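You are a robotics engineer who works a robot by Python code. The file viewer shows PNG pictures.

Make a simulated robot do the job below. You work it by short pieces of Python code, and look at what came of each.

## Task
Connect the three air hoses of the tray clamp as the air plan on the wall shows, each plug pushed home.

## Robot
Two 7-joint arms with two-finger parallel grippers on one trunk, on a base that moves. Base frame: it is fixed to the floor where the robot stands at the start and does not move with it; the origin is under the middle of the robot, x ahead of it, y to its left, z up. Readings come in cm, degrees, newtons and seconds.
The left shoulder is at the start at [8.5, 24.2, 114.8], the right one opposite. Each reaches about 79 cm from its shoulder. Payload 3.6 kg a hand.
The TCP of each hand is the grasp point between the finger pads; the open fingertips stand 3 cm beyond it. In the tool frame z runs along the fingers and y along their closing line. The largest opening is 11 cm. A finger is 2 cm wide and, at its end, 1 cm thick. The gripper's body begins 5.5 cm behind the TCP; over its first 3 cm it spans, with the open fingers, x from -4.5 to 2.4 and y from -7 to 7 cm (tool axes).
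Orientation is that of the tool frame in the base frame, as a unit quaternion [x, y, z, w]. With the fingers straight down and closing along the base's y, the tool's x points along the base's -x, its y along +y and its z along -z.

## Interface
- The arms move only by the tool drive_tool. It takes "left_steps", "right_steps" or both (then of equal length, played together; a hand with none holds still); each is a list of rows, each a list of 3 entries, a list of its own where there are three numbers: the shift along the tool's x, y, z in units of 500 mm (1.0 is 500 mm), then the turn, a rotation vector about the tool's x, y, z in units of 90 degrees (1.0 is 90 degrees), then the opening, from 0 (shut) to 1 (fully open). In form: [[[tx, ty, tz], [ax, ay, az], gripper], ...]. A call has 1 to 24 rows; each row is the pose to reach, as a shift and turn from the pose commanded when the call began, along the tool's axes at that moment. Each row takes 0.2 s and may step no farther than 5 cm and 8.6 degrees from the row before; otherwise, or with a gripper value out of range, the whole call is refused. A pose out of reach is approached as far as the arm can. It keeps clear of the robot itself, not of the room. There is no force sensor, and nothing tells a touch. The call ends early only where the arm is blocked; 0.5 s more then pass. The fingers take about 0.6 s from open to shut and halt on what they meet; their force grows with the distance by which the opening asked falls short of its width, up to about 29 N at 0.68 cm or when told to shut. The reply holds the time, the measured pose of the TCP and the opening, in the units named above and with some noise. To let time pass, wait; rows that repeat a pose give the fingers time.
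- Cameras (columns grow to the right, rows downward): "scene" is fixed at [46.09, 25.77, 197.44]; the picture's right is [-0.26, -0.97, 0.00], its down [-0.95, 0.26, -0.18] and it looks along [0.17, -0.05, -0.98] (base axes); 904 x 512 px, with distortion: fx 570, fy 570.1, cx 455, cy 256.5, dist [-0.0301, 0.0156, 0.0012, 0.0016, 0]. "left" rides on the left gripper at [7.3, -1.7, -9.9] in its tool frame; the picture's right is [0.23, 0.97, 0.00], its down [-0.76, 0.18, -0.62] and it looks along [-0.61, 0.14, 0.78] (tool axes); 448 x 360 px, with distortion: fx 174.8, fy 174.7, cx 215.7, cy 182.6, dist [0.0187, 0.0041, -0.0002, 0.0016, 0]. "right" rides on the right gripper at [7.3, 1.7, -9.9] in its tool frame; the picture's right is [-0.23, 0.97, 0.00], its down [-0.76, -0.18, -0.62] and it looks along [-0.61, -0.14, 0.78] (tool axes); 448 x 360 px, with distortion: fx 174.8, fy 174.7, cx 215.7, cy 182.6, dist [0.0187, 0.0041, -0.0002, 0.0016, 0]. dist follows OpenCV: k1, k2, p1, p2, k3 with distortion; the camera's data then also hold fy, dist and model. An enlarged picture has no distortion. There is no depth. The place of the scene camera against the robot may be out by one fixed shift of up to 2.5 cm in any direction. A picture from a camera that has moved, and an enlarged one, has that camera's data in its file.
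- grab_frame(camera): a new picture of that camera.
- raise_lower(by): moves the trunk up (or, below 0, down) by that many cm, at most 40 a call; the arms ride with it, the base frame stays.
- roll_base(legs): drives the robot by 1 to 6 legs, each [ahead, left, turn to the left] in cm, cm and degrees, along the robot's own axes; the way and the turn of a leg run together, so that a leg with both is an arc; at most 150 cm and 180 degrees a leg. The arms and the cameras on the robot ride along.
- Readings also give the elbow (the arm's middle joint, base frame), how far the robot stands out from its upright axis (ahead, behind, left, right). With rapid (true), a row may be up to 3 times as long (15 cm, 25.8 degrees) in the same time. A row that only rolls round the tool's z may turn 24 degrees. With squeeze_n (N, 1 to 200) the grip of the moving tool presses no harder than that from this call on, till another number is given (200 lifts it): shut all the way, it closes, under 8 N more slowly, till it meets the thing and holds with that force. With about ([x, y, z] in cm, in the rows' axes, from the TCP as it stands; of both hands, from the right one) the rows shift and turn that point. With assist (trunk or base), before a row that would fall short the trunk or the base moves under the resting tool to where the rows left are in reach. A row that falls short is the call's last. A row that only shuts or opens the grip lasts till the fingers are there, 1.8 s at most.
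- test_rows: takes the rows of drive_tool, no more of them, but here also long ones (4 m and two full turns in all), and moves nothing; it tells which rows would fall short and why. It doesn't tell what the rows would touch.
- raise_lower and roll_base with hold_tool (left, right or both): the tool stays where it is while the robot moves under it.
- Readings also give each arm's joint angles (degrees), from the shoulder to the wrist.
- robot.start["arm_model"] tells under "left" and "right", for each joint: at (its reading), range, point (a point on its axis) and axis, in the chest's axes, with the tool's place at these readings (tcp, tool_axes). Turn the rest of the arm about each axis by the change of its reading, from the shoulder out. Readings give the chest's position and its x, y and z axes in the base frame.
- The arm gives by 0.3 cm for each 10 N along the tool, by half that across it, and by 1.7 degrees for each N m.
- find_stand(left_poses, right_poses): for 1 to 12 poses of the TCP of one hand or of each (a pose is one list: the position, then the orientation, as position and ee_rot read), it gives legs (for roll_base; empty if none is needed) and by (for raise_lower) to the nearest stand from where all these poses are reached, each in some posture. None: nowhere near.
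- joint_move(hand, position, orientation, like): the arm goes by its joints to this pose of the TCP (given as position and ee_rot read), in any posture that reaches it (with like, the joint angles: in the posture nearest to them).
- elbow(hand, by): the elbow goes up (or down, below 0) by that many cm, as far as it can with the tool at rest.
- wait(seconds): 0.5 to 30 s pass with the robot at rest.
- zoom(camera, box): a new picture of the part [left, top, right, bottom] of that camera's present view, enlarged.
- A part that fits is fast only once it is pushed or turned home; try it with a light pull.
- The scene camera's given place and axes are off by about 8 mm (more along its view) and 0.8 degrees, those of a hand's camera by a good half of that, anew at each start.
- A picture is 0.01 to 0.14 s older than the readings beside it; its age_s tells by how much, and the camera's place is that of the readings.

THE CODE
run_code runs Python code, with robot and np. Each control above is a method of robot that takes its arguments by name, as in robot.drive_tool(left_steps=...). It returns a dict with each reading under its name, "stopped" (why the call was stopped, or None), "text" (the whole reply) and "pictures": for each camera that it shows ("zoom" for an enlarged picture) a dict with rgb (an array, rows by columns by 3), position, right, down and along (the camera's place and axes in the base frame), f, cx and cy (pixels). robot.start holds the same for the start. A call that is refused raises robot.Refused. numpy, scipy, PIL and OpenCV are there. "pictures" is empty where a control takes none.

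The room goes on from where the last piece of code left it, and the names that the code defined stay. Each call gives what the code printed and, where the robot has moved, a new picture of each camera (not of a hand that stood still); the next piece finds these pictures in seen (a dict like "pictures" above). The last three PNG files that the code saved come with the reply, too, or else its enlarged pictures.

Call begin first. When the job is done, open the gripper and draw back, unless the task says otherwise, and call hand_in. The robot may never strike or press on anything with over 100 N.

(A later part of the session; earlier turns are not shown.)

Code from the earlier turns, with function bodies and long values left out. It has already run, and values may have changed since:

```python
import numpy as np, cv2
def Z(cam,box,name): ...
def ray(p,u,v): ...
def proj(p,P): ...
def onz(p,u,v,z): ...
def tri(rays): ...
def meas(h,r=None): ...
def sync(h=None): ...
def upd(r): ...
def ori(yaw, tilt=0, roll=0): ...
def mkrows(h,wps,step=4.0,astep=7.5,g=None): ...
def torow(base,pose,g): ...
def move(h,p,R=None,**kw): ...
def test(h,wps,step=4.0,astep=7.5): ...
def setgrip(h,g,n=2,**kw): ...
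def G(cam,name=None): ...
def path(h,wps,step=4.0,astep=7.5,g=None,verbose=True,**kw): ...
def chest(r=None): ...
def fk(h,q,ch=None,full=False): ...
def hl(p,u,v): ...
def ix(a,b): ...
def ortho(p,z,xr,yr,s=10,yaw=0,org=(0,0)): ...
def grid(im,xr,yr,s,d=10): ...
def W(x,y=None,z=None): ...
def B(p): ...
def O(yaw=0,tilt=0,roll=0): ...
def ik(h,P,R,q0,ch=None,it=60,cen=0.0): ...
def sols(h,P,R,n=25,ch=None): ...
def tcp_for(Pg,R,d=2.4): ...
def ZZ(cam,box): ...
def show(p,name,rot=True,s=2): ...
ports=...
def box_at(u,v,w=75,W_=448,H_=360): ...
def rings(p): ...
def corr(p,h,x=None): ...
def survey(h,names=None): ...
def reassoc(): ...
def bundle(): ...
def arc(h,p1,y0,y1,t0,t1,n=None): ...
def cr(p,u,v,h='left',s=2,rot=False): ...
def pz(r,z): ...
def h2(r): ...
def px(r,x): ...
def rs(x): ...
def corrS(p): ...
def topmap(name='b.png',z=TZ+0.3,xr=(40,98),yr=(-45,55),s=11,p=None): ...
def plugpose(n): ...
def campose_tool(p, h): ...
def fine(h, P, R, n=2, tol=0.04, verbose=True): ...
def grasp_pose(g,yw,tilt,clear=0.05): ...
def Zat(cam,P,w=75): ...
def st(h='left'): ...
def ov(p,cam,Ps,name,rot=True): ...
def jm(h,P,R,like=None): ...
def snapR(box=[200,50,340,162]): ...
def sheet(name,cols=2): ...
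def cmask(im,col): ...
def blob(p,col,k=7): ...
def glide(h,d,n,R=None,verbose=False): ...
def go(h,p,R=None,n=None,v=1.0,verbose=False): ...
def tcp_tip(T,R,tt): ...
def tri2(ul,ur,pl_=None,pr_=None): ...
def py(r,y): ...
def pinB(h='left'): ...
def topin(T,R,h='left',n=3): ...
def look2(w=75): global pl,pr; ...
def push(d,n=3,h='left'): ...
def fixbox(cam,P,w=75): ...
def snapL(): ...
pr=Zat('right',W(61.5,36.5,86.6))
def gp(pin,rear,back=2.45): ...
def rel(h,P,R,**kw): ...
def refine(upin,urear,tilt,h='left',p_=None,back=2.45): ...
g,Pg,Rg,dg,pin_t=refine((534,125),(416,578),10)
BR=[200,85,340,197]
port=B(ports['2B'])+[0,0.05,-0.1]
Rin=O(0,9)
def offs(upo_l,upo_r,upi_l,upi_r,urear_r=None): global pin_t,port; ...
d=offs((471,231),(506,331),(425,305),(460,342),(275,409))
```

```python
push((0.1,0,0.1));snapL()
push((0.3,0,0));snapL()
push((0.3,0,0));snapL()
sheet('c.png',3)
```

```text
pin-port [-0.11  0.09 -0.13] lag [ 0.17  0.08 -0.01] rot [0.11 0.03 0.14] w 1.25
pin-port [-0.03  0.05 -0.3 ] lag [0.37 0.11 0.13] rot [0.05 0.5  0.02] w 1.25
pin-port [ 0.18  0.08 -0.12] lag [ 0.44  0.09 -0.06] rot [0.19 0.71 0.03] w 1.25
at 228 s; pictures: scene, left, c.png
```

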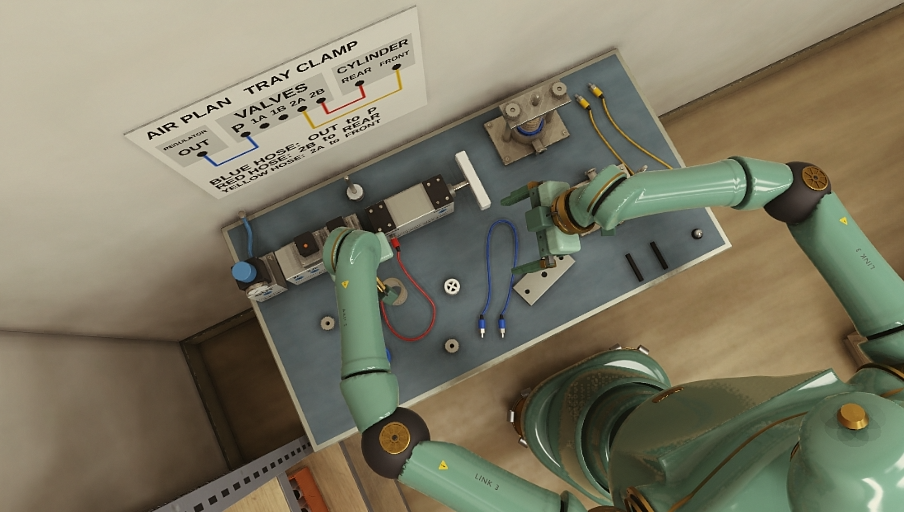

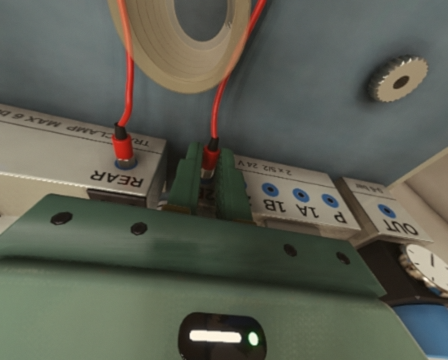

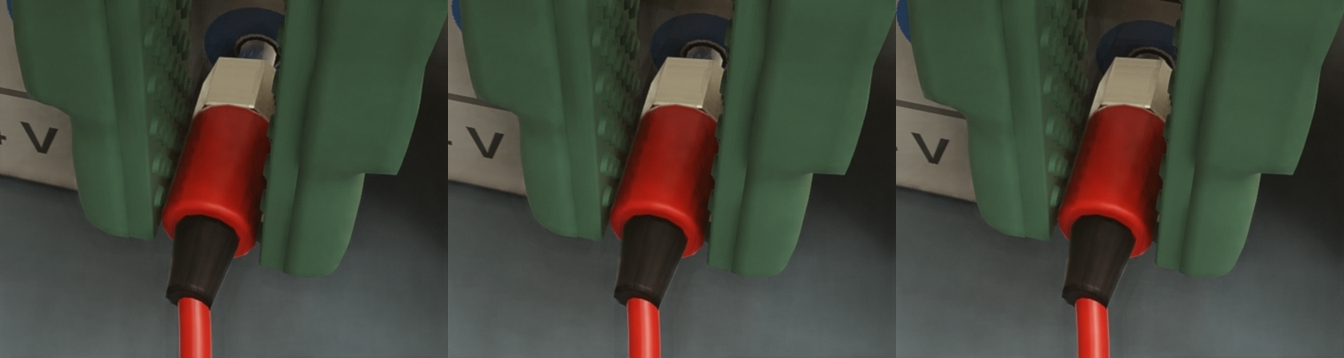

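```python
for d in (0.3,0.25,0.2,0.15):
    push((d,0,0));snapL()
sheet('c.png',2);look2()
```

```text
pin-port [ 0.6   0.09 -0.1 ] lag [ 0.34  0.09 -0.07] rot [0.17 0.6  0.14] w 1.25
pin-port [ 0.64  0.08 -0.1 ] lag [ 0.53  0.09 -0.08] rot [0.19 0.71 0.03] w 1.25
pin-port [ 0.63  0.02 -0.01] lag [ 0.72  0.14 -0.19] rot [0.   1.19 0.02] w 1.25
pin-port [0.65 0.   0.02] lag [ 0.84  0.15 -0.23] rot [ 0.04  1.43 -0.22] w 1.25
at 231 s; pictures: scene, left, c.png, a.png, b.png
```

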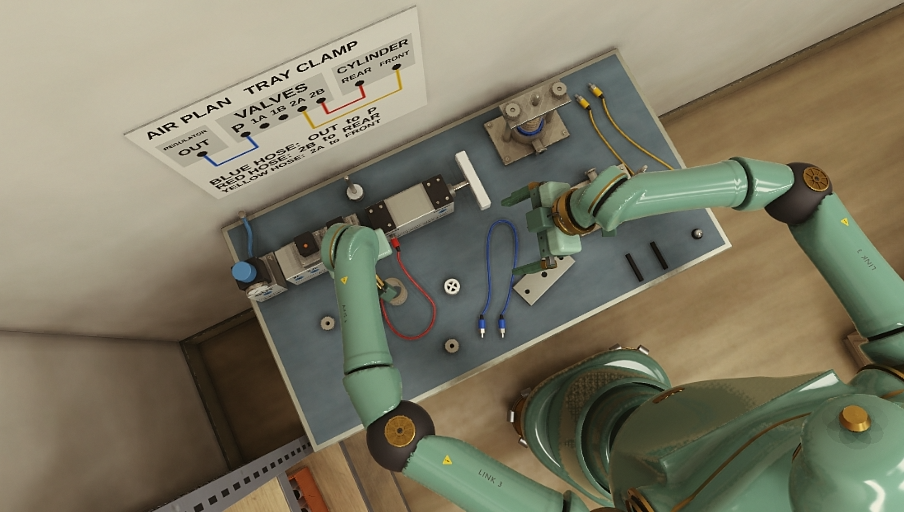

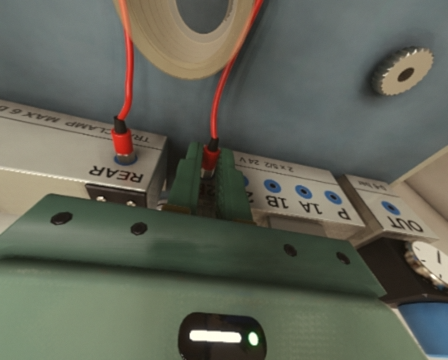

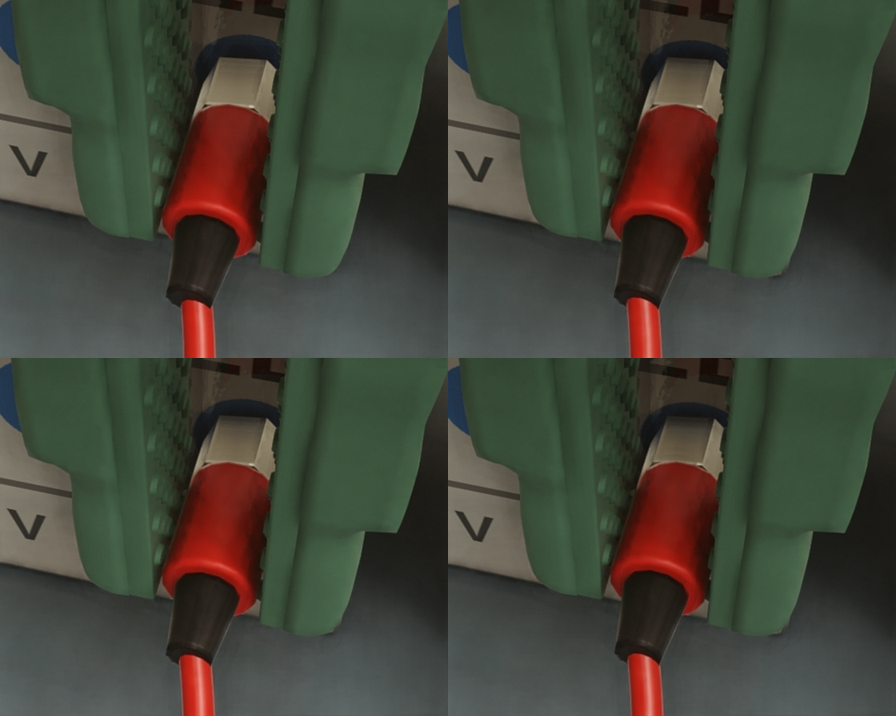

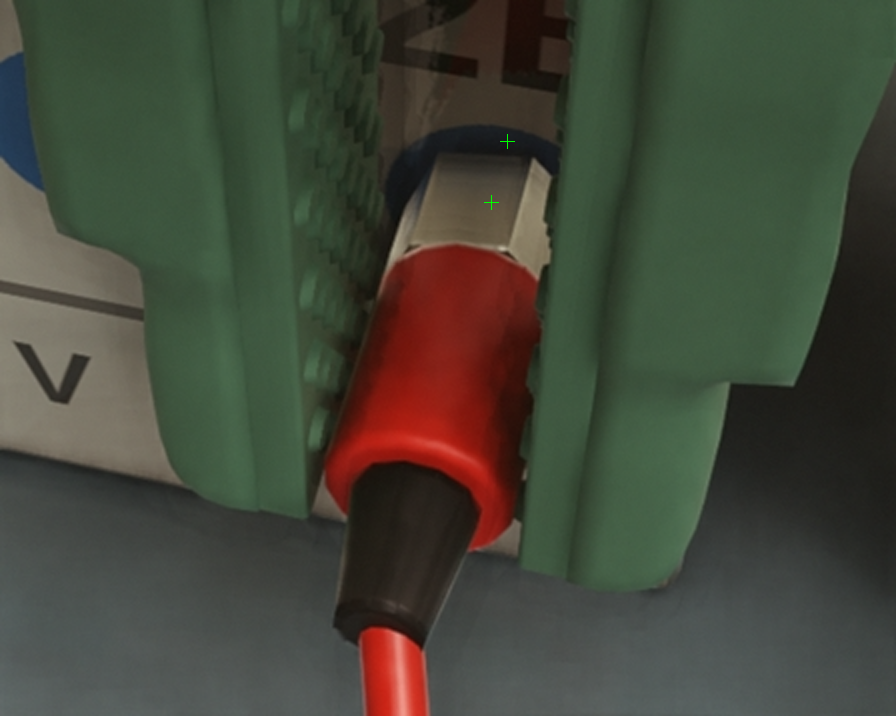

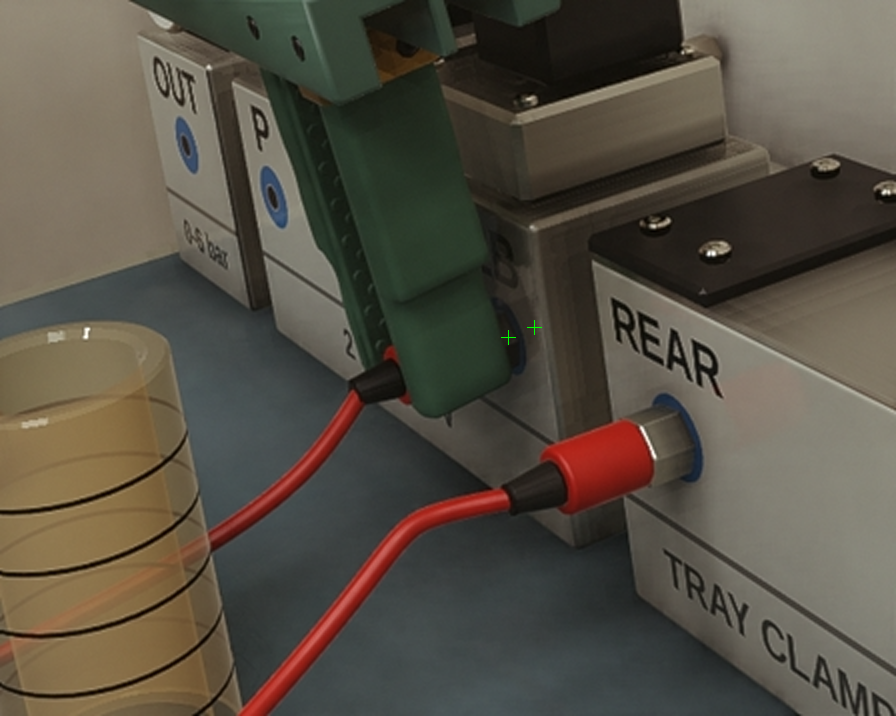

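```python
push((-0.75,0,0.1));push((-0.35,0,0));push((0.25,0,0))
setgrip('left',0.26,n=3)
glide('left',(-1.0,0,7),6);st()
pr=Zat('right',W(port+[-1.5,-2,0]));show(pr,'a.png')
```

```text
pin-port [0.65 0.02 0.05] lag [ 0.13  0.15 -0.12] rot [0.05 0.61 0.13] w 1.25
pin-port [0.67 0.01 0.07] lag [-0.2   0.16 -0.11] rot [-0.01 -0.08  0.14] w 1.25
pin-port [0.66 0.02 0.06] lag [ 0.04  0.16 -0.12] rot [0.13 0.26 0.25] w 1.25
left width 2.84 None
left B [ 72.46  25.64 100.2 ] elbow B [ 41.07  31.61 122.3 ] J [102.0, 47.5, -103.0, 65.8, 119.4, -87.8, 43.9] left extent 38.5
at 237 s; pictures: scene, left, a.png
```

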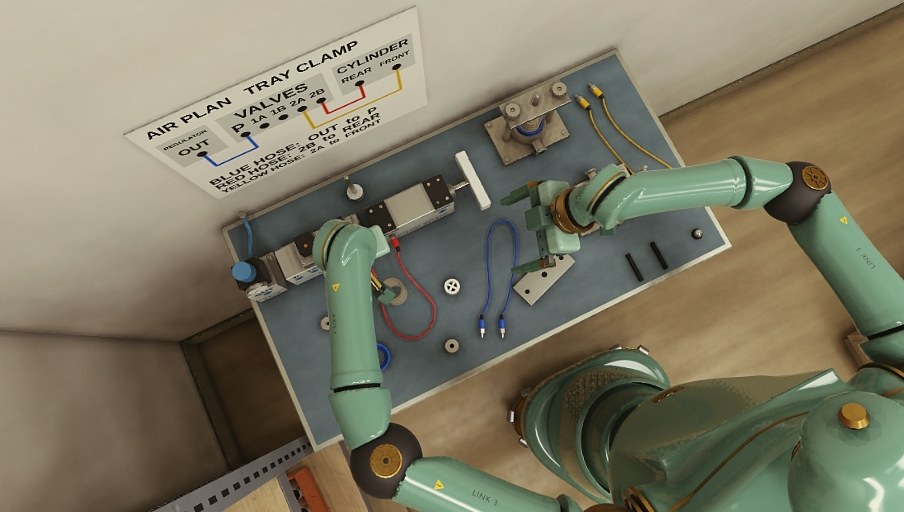

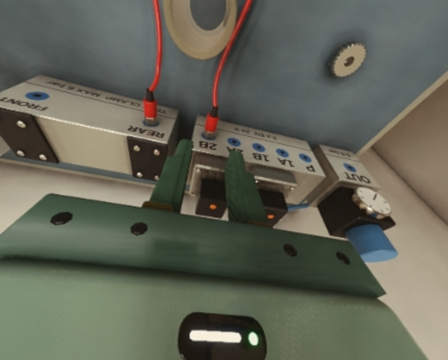

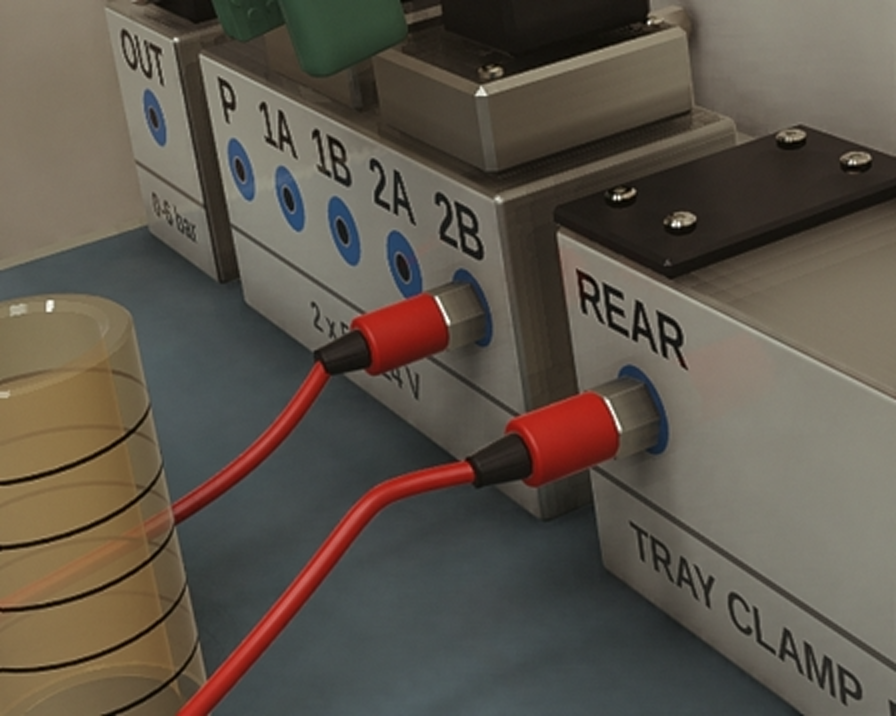

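```python
sync('right')
path('right',[(W(61,-4,110),O(72,30)),(W(56,-12,112),O(80,15))],step=2.5);st('right')
upd(robot.wait(seconds=0.5))
p=Zat('right',W(57,2,86.5),75);show(p,'a.png')
p=Zat('right',W(57,4,86.5),170);show(p,'b.png')
p=Zat('scene',W(57,3,86.5),150);show(p,'c.png',False,1)
```

```text
right at [ 57.22  -1.15 112.1 ] err [-0.03  0.24  0.1 ] rot err [-0.04 -0.22 -0.24] w 11.01 J [106.2, 17.2, -83.5, 97.8, 129.7, -99.7, 32.6]
right B [ 56.01 -11.75 112.1 ] elbow B [ 47.89 -44.47 126.  ] J [106.2, 17.2, -83.5, 97.8, 129.7, -99.7, 32.6] left extent 38.6
at 239 s; pictures: scene, right, a.png, b.png, c.png
```

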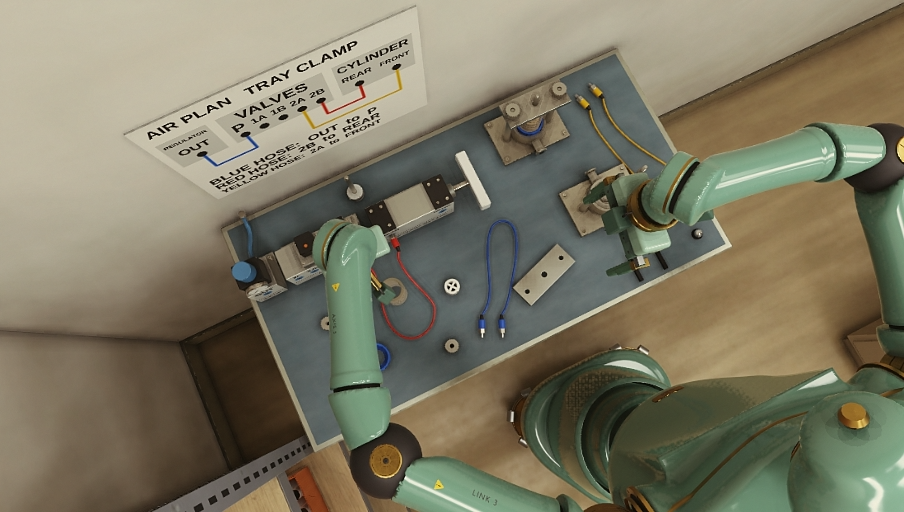

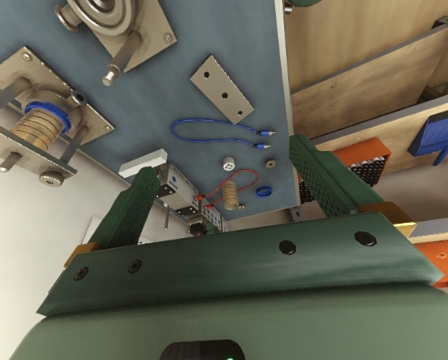

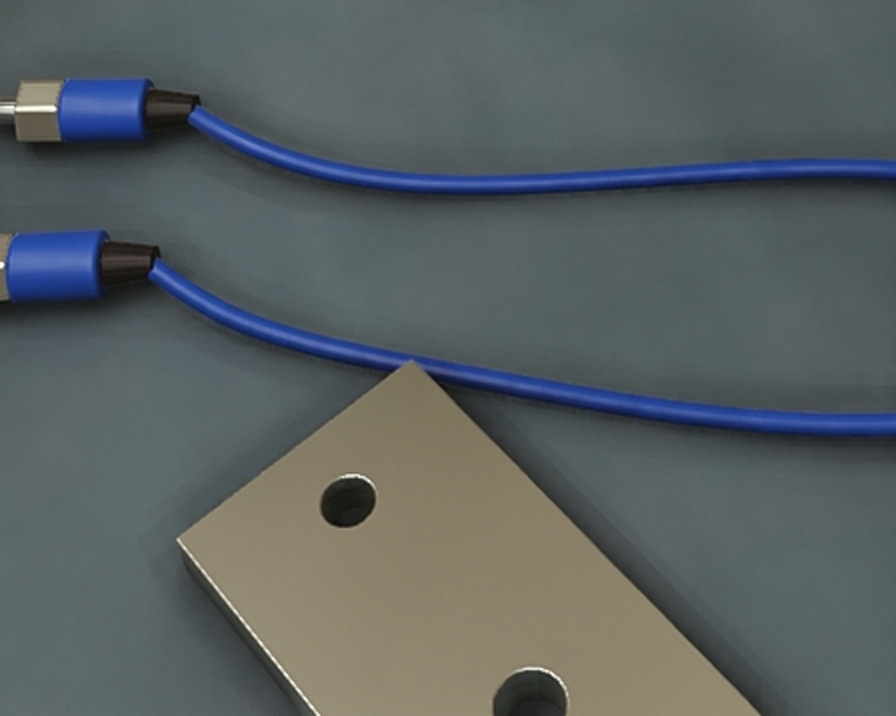

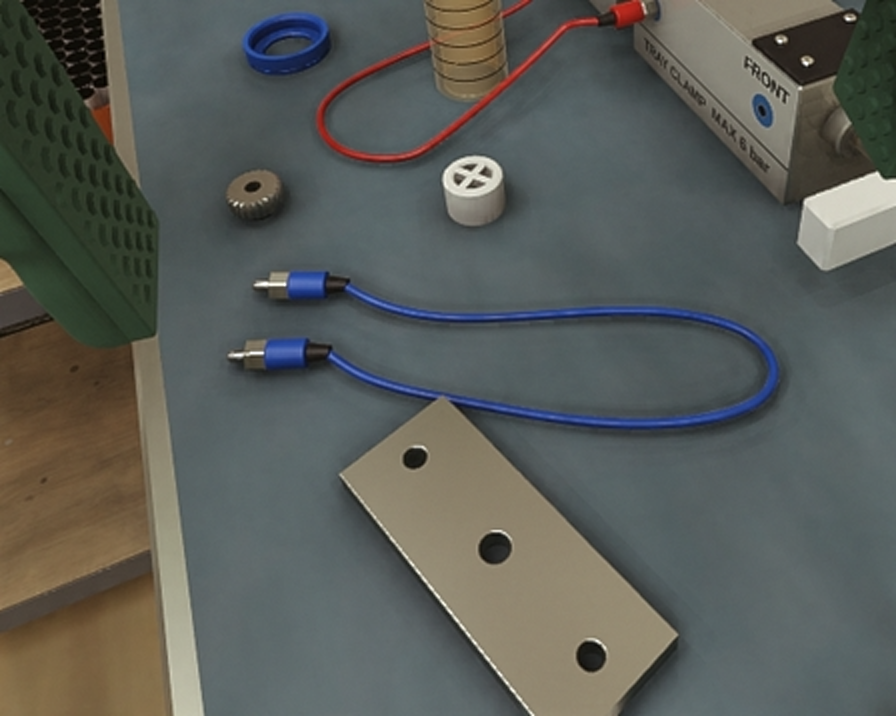

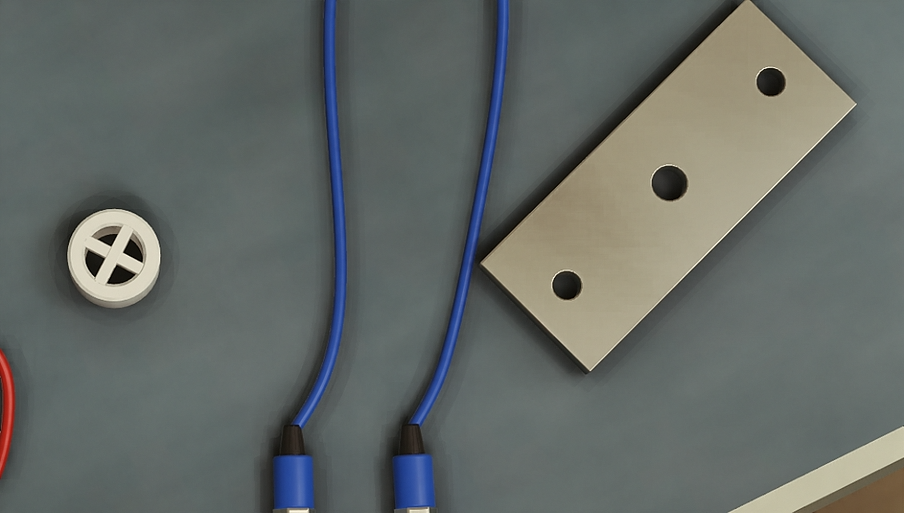

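```python
go('left',(66,28,104),O(30,20),v=2.5);upd(robot.wait(seconds=0.5))
g1=Zat('left',W(77,45,98),90);show(g1,'a.png')
g2=Zat('scene',W(77,45,98),150);show(g2,'b.png',False,1)
go('left',(70,30,106),O(70,25),v=2.5);upd(robot.wait(seconds=0.5));st()
g3=Zat('left',W(77,45,98),90);show(g3,'c.png')
```

```text
left B [ 70.08  29.89 106.16] elbow B [ 40.26  31.79 126.99] J [113.9, 47.7, -114.6, 76.0, 110.2, -101.5, 129.7] left extent 39.2
at 244 s; pictures: scene, left, a.png, b.png, c.png
```

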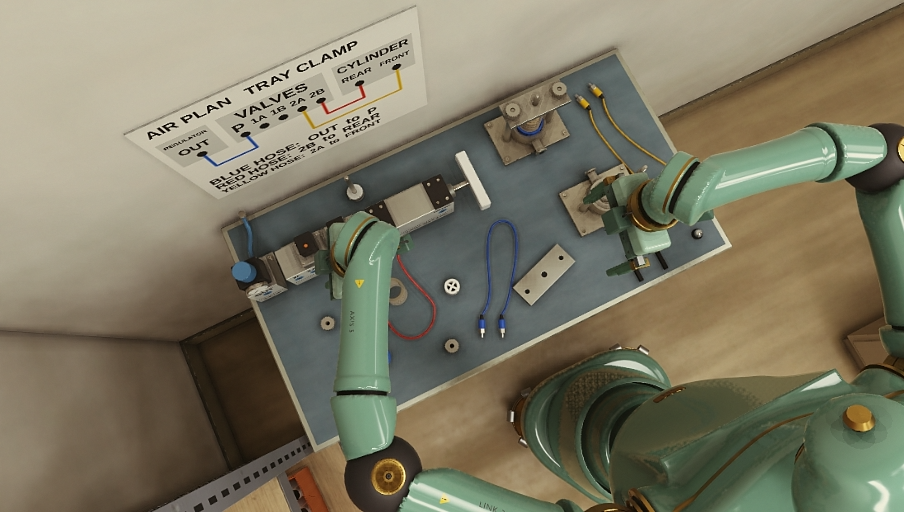

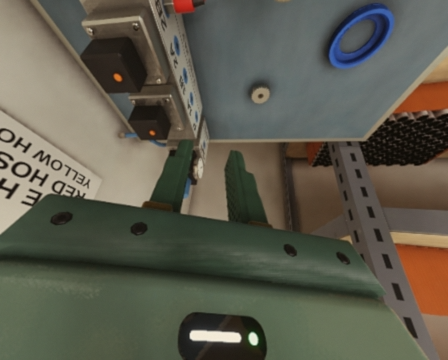

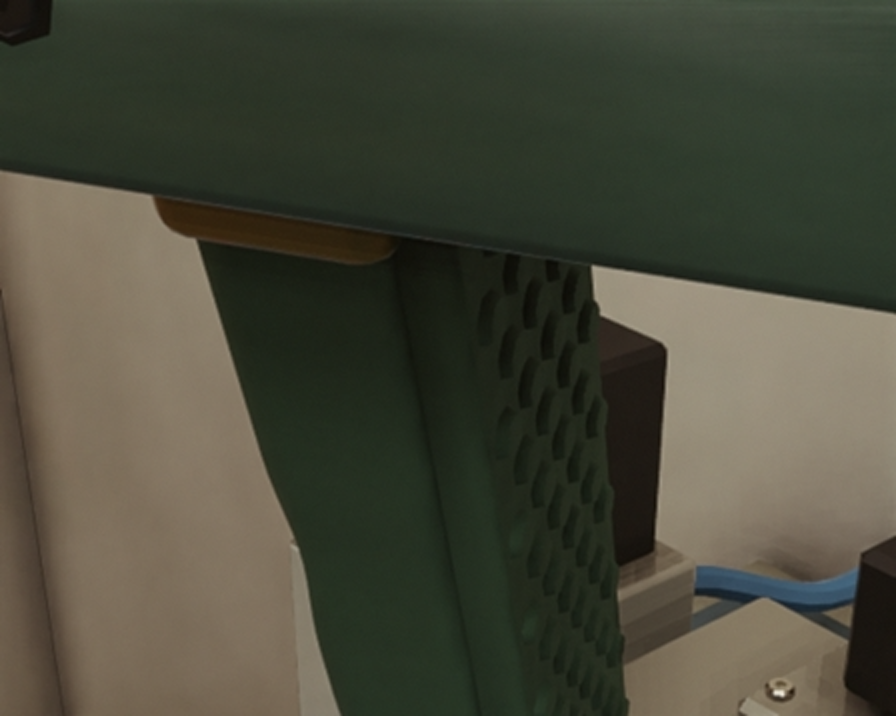

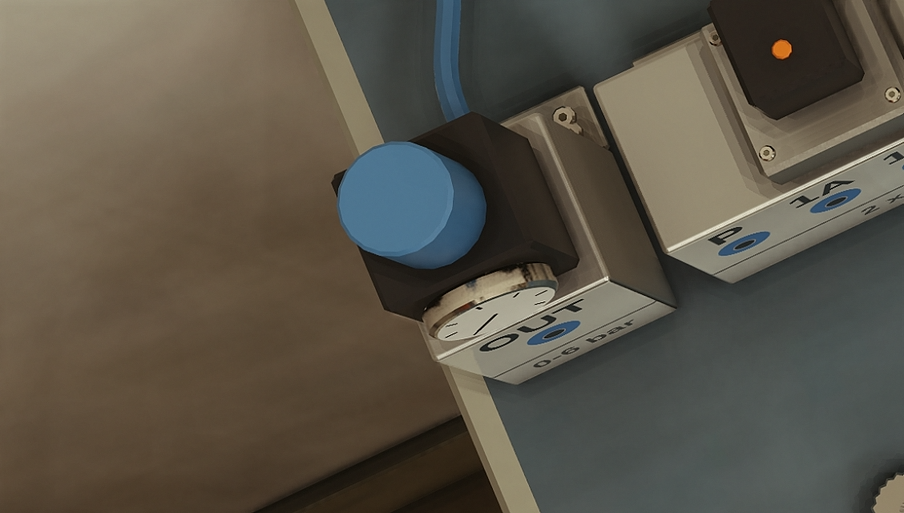

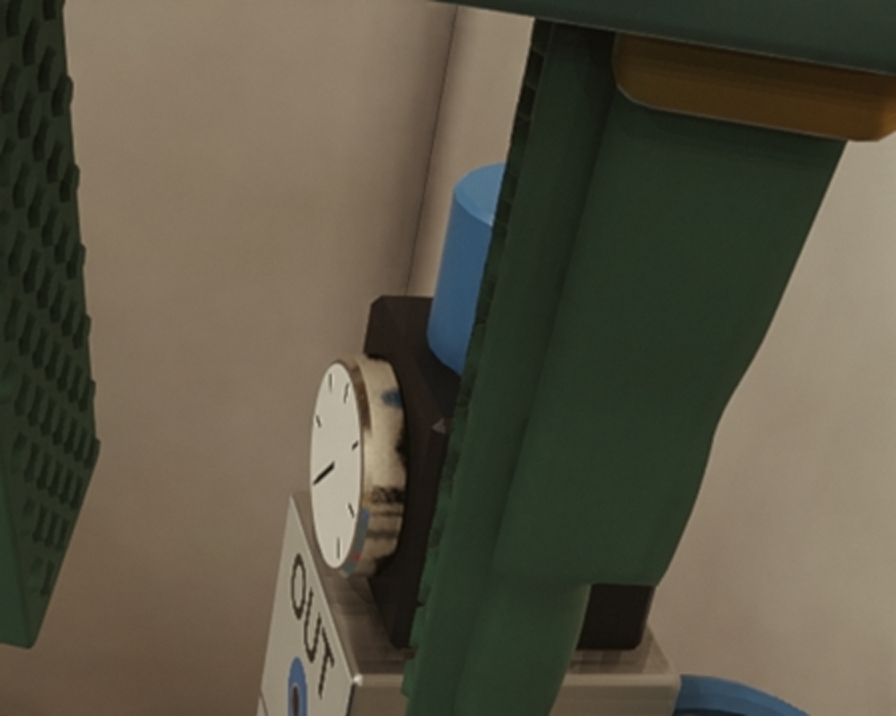

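```python
for n,uv in [('gauge c',(335,463)),('gauge top',(338,360)),('knob front top',(457,190)),('knob front bottom',(430,335))]: print(n,py(cr(g3,*uv,rot=True),45))
print('black corner',py(cr(g3,438,427,rot=True),42.8))
go('left',(62,20,106),O(0,15),v=3)
path('left',arc('left',(56,12,103),0,-200,15,15));st()
upd(robot.wait(seconds=0.5))
pl=Zat('left',W(52.5,9.5,86.6),85);show(pl,'a.png')
```

```text
gauge c [75.28 45.   95.8 ]
gauge top [75.03 45.   97.87]
knob front top [ 76.57  45.   101.11]
knob front bottom [76.57 45.   98.41]
black corner [76.23 42.8  97.89]
left at [ 52.96  22.1  103.12] err [ 0.16 -0.09  0.12] rot err [-0.27  0.24  0.08] w 2.84 J [93.7, 47.4, -85.6, 100.1, 145.4, -132.4, -97.2]
left B [ 56.14  11.88 103.12] elbow B [ 40.82  31.42 120.63] J [93.7, 47.4, -85.6, 100.1, 145.4, -132.4, -97.2] left extent 38.4
at 254 s; pictures: scene, left, a.png
```

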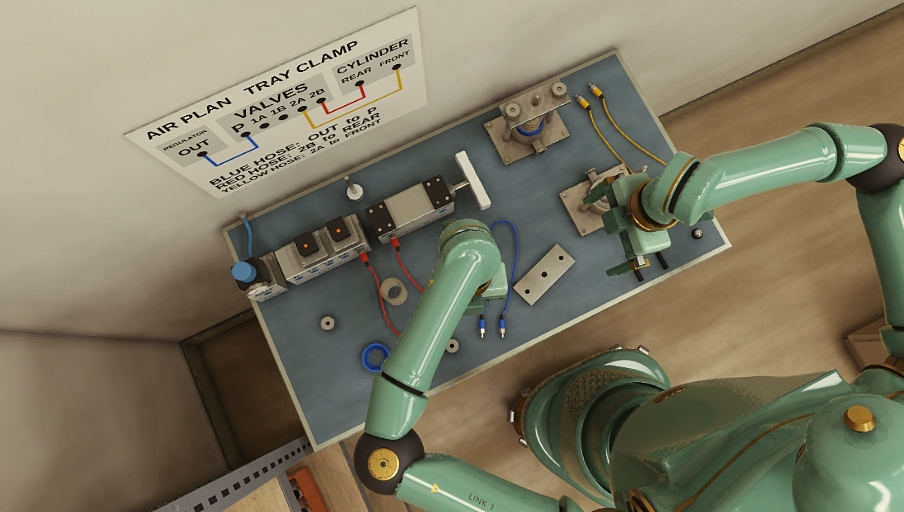

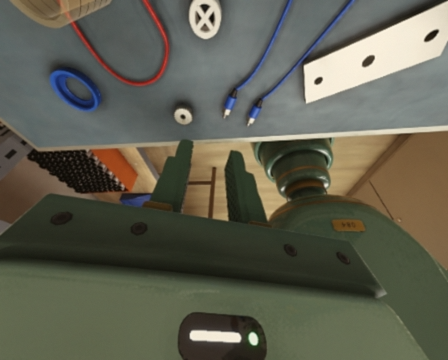

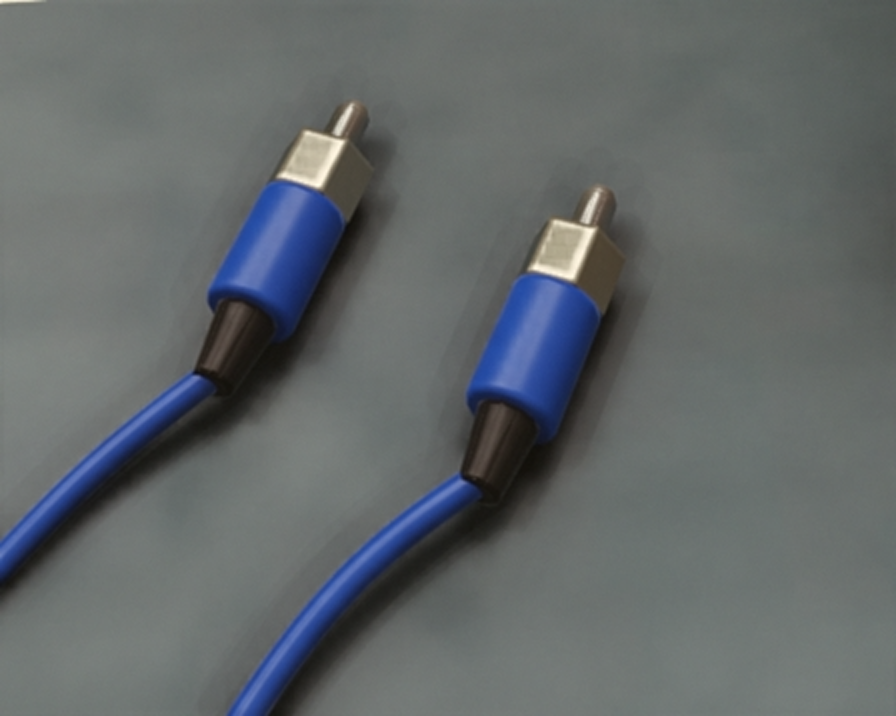

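```python
g,Pg,Rg,dg,pin_t=refine((597,203),(482,490),15);print(g,pin_t)
print('B2',B(pz(cr(pl,352,118,rot=True),86.6)),B(pz(cr(pl,213,383,rot=True),86.6)))
print(test('left',[(Pg+[0,0,7],Rg),(Pg,Rg)]))
rel('left',Pg+[0,0,7],Rg);rel('left',Pg+[0,0,2.0],Rg,step=2);upd(robot.wait(seconds=0.5));st()
pl=Zat('left',W(g));ov(pl,'left',[Pg+Rg.apply(pin_t),W(g)],'a.png')
```

```text
plug [50.35 11.68 86.6 ] [54.26  9.95 86.6 ] 4.273703662273891 156.14911960395727
[52.59 10.69 86.6 ] [-2.37 -0.    3.33]
B2 [48.69  8.14 86.6 ] [52.61  6.48 86.6 ]
every row is in reach
left B [53.24 10.38 91.22] elbow B [ 39.91  30.94 112.96] J [74.4, 46.2, -82.0, 103.3, 122.7, -121.0, -105.2] left extent 38.0
at 257 s; pictures: scene, left, a.png
```

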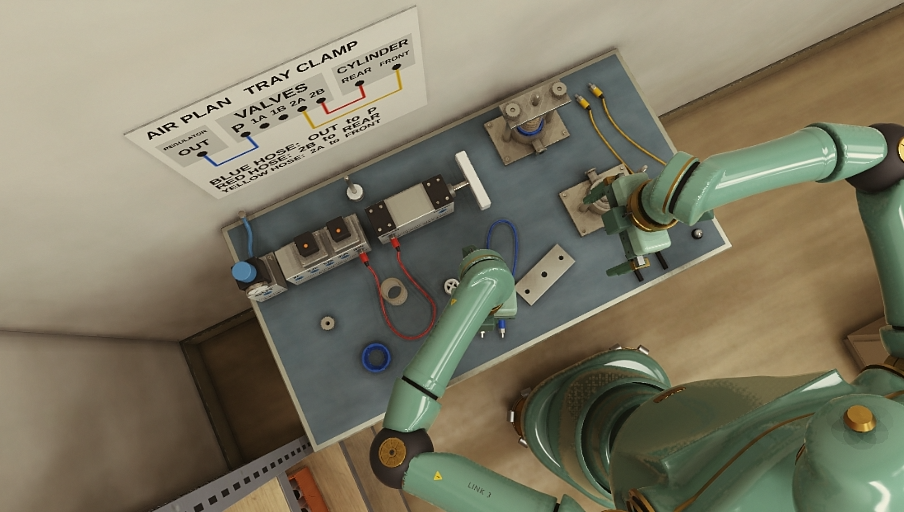

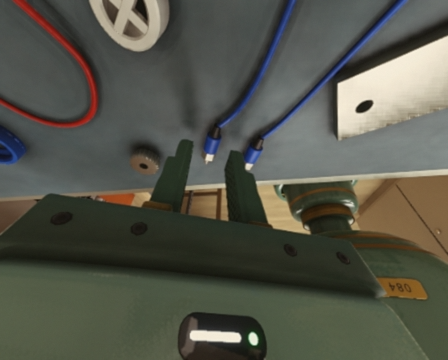

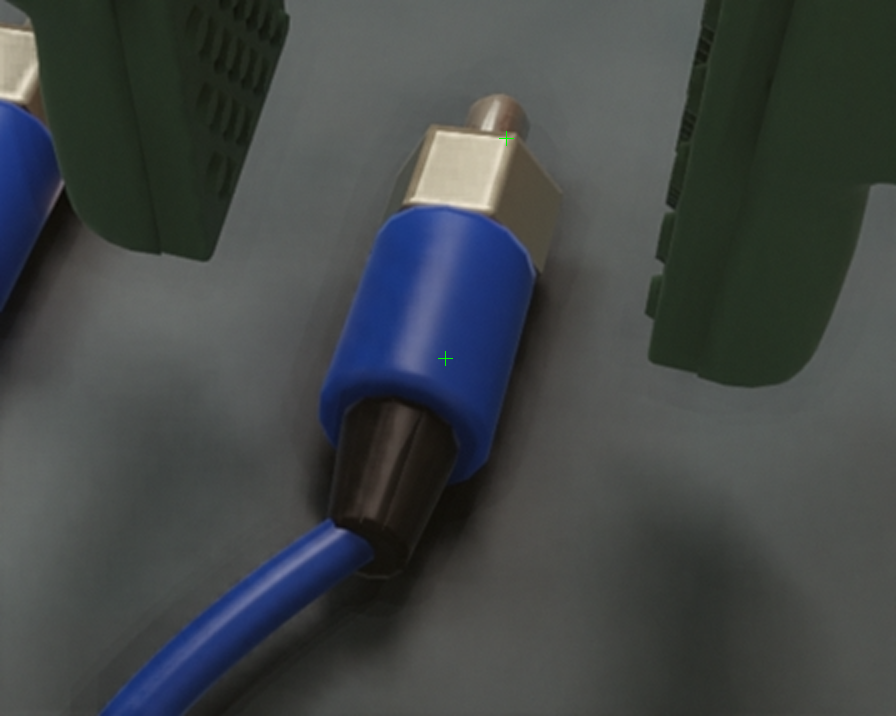

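```python
g,Pg,Rg,dg,pin_t=refine((497,127),(372,548),15);print(pin_t)
rel('left',Pg+[0,0,1.0],Rg,step=1);rel('left',Pg+[0,0,-0.03],Rg,step=0.5);st();print(B(Pg))
snapL()
setgrip('left',0.16,n=2);setgrip('left',0.0,n=4);st()
snapL()
BR=[150,70,310,198]
snapR(BR)
glide('left',(0,0,1.0),6);snapR(BR);upd(robot.wait(seconds=2));snapR(BR);snapL();sheet('b.png',3)
```

```text
plug [50.22 11.63 86.6 ] [54.14  9.87 86.6 ] 4.298721630100789 155.7703891873618
[-2.37 -0.    3.33]
left B [52.91 10.27 89.33] elbow B [ 39.54  30.56 111.53] J [71.6, 45.5, -82.0, 102.7, 118.9, -119.3, -106.6] left extent 37.8
[53.09 10.34 89.21]
left width 1.79 None
left width 1.25 None
left B [53.01 10.28 89.3 ] elbow B [ 39.77  30.5  111.54] J [71.7, 45.3, -82.0, 102.5, 119.0, -119.3, -106.6] left extent 37.7
at 264 s; pictures: scene, left, b.png
```

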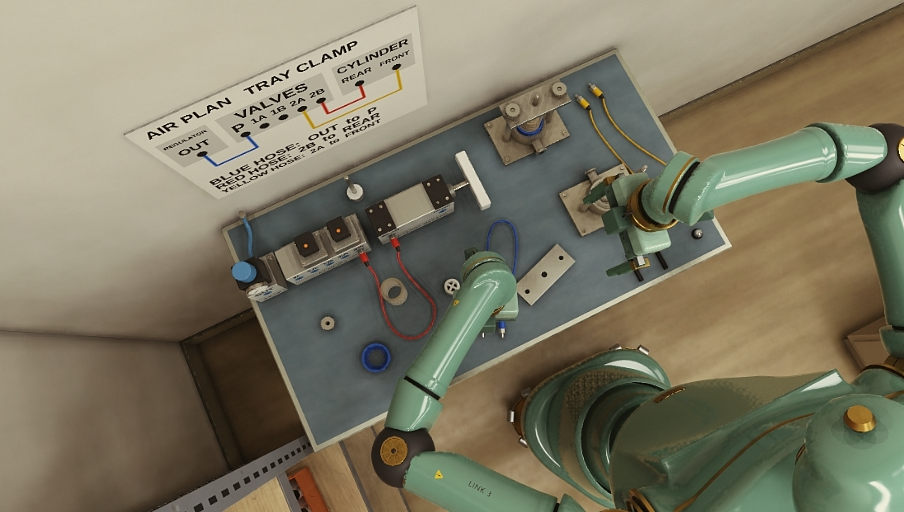

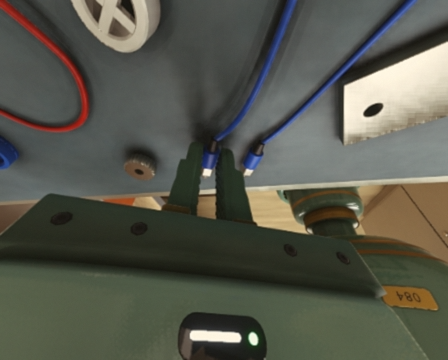

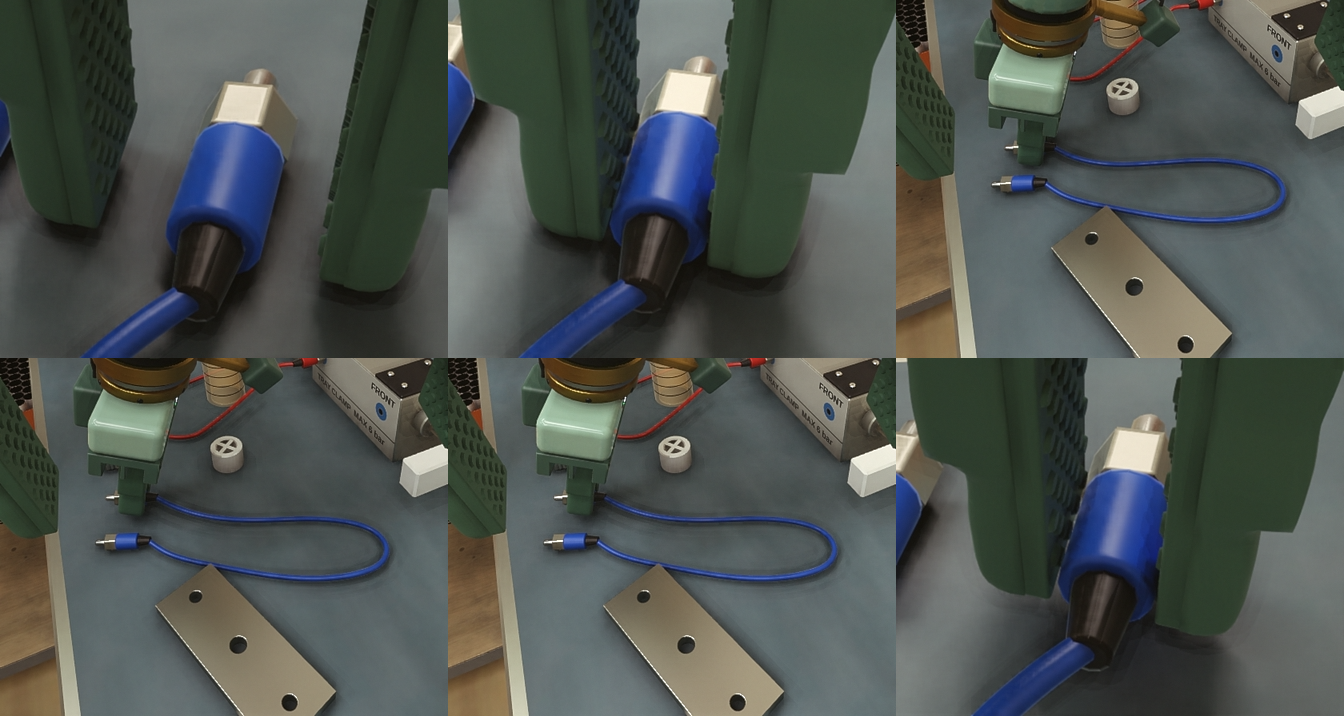

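```python
sync('right');move('right',W(53,-17,116),O(78,30),step=2.5)
BR=[140,20,320,164]
go('left',(55,9,94),v=0.6);snapR(BR)
go('left',(58,7,101),v=0.8);snapR(BR)
go('left',(59,6,108),O(-170,15),v=0.8);snapR(BR)
path('left',arc('left',(60,6,112),-170,-80,15,15),astep=5);snapR(BR);st()
sheet('a.png')
```

```text
right at [ 55.22  -6.99 115.98] err [-0.01 -0.13 -0.02] rot err [-0.    0.02 -0.04] w 11.01 J [101.4, 34.9, -74.1, 115.8, 125.4, -89.3, 31.1]
left at [ 57.98  16.96 112.19] err [ 0.14 -0.08  0.19] rot err [-0.05  0.08 -0.08] w 1.26 J [116.5, 48.4, -99.9, 101.7, 139.1, -94.5, 0.4]
left B [ 60.12   5.9  112.19] elbow B [ 39.48  31.89 128.91] J [116.5, 48.4, -99.9, 101.7, 139.1, -94.5, 0.4] left extent 39.1
at 279 s; pictures: scene, right, left, a.png
```

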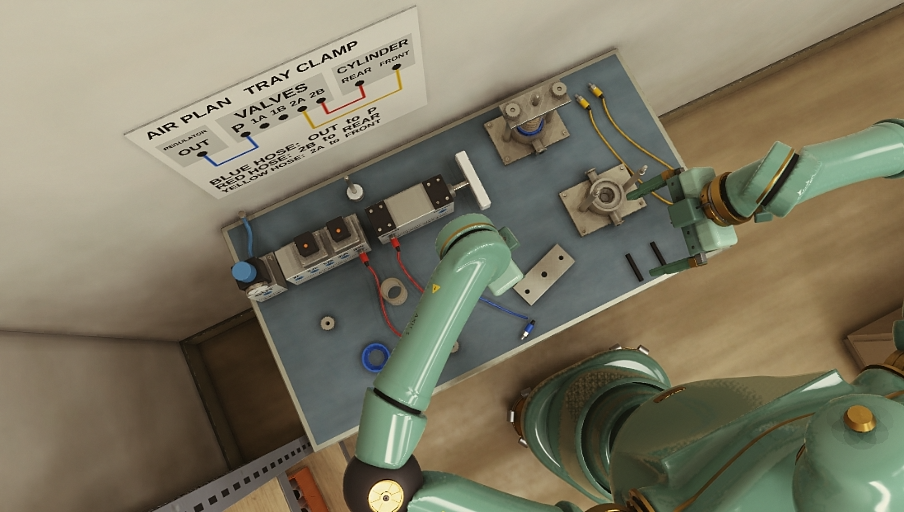

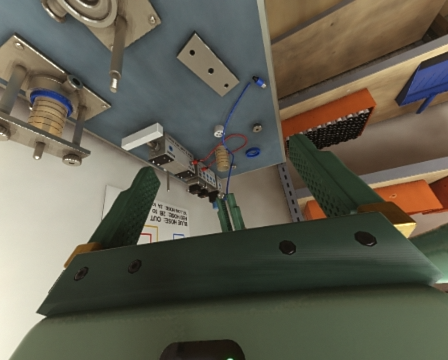

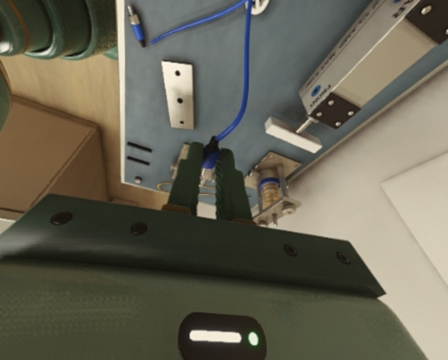

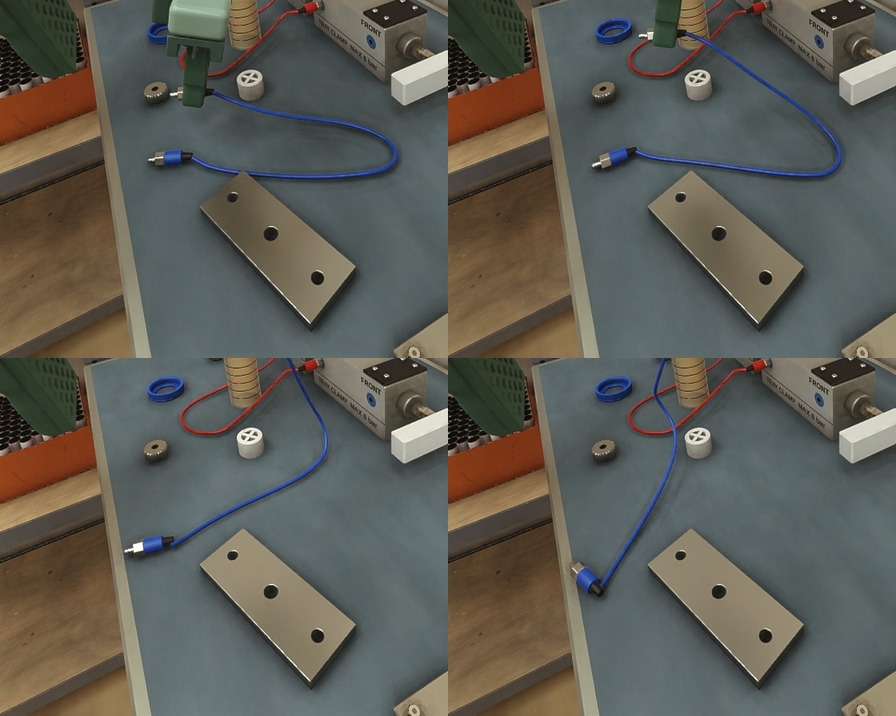

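```python
snapR(BR)
go('left',(59,5,120),O(-45,25),v=1.2);snapR(BR)
go('left',(58,5,126),O(-10,42),v=1.0);snapR(BR)
go('left',(58,5,128.5),O(0,50),v=0.6);snapR(BR);st()
sheet('a.png')
```

```text
left B [ 58.16   4.88 128.69] elbow B [ 32.    31.32 139.86] J [152.4, 46.9, -111.2, 125.5, 108.5, -87.9, 105.2] left extent 38.7
at 288 s; pictures: scene, left, a.png
```

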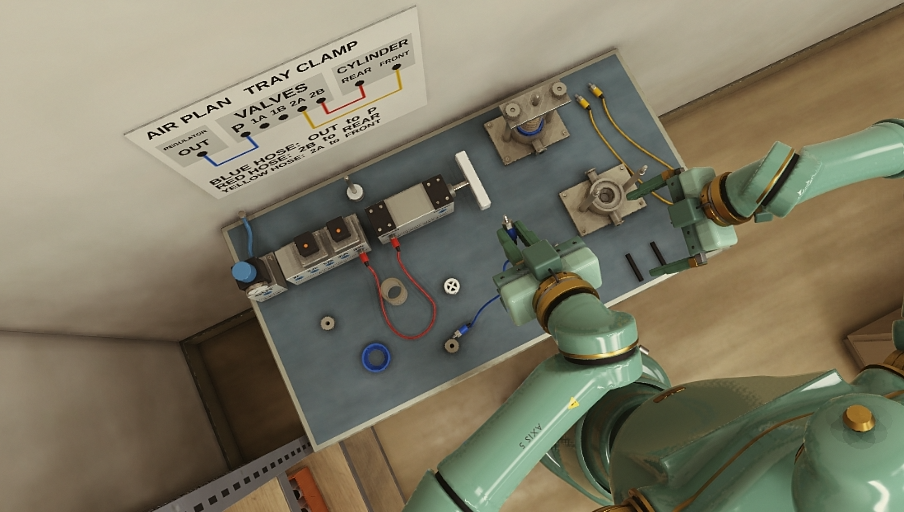

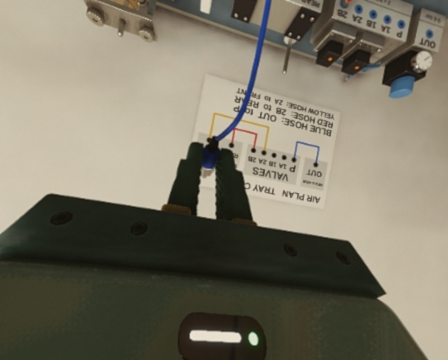

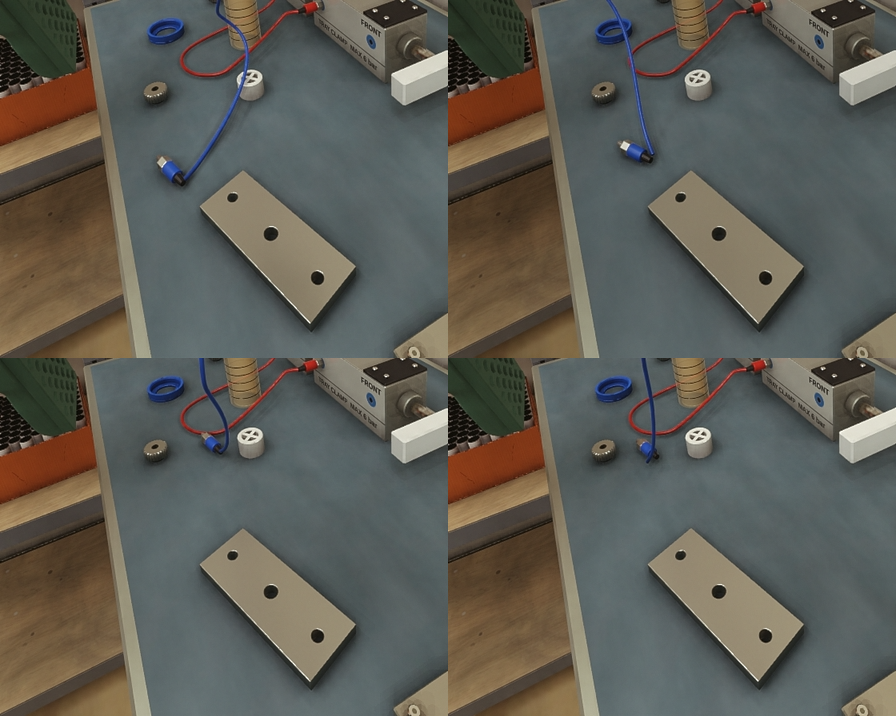

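```python
BR=[195,50,295,130]
for z in (130,131,131.7):
    go('left',(58,5,z),O(0,50),n=5);snapR(BR)
upd(robot.wait(seconds=1));snapR(BR);st()
sheet('a.png')
```

```text
left B [ 58.01   5.02 131.95] elbow B [ 31.72  31.27 140.6 ] J [153.2, 46.4, -107.5, 121.1, 113.9, -91.5, 102.0] left extent 38.3
at 299 s; pictures: scene, left, a.png
```

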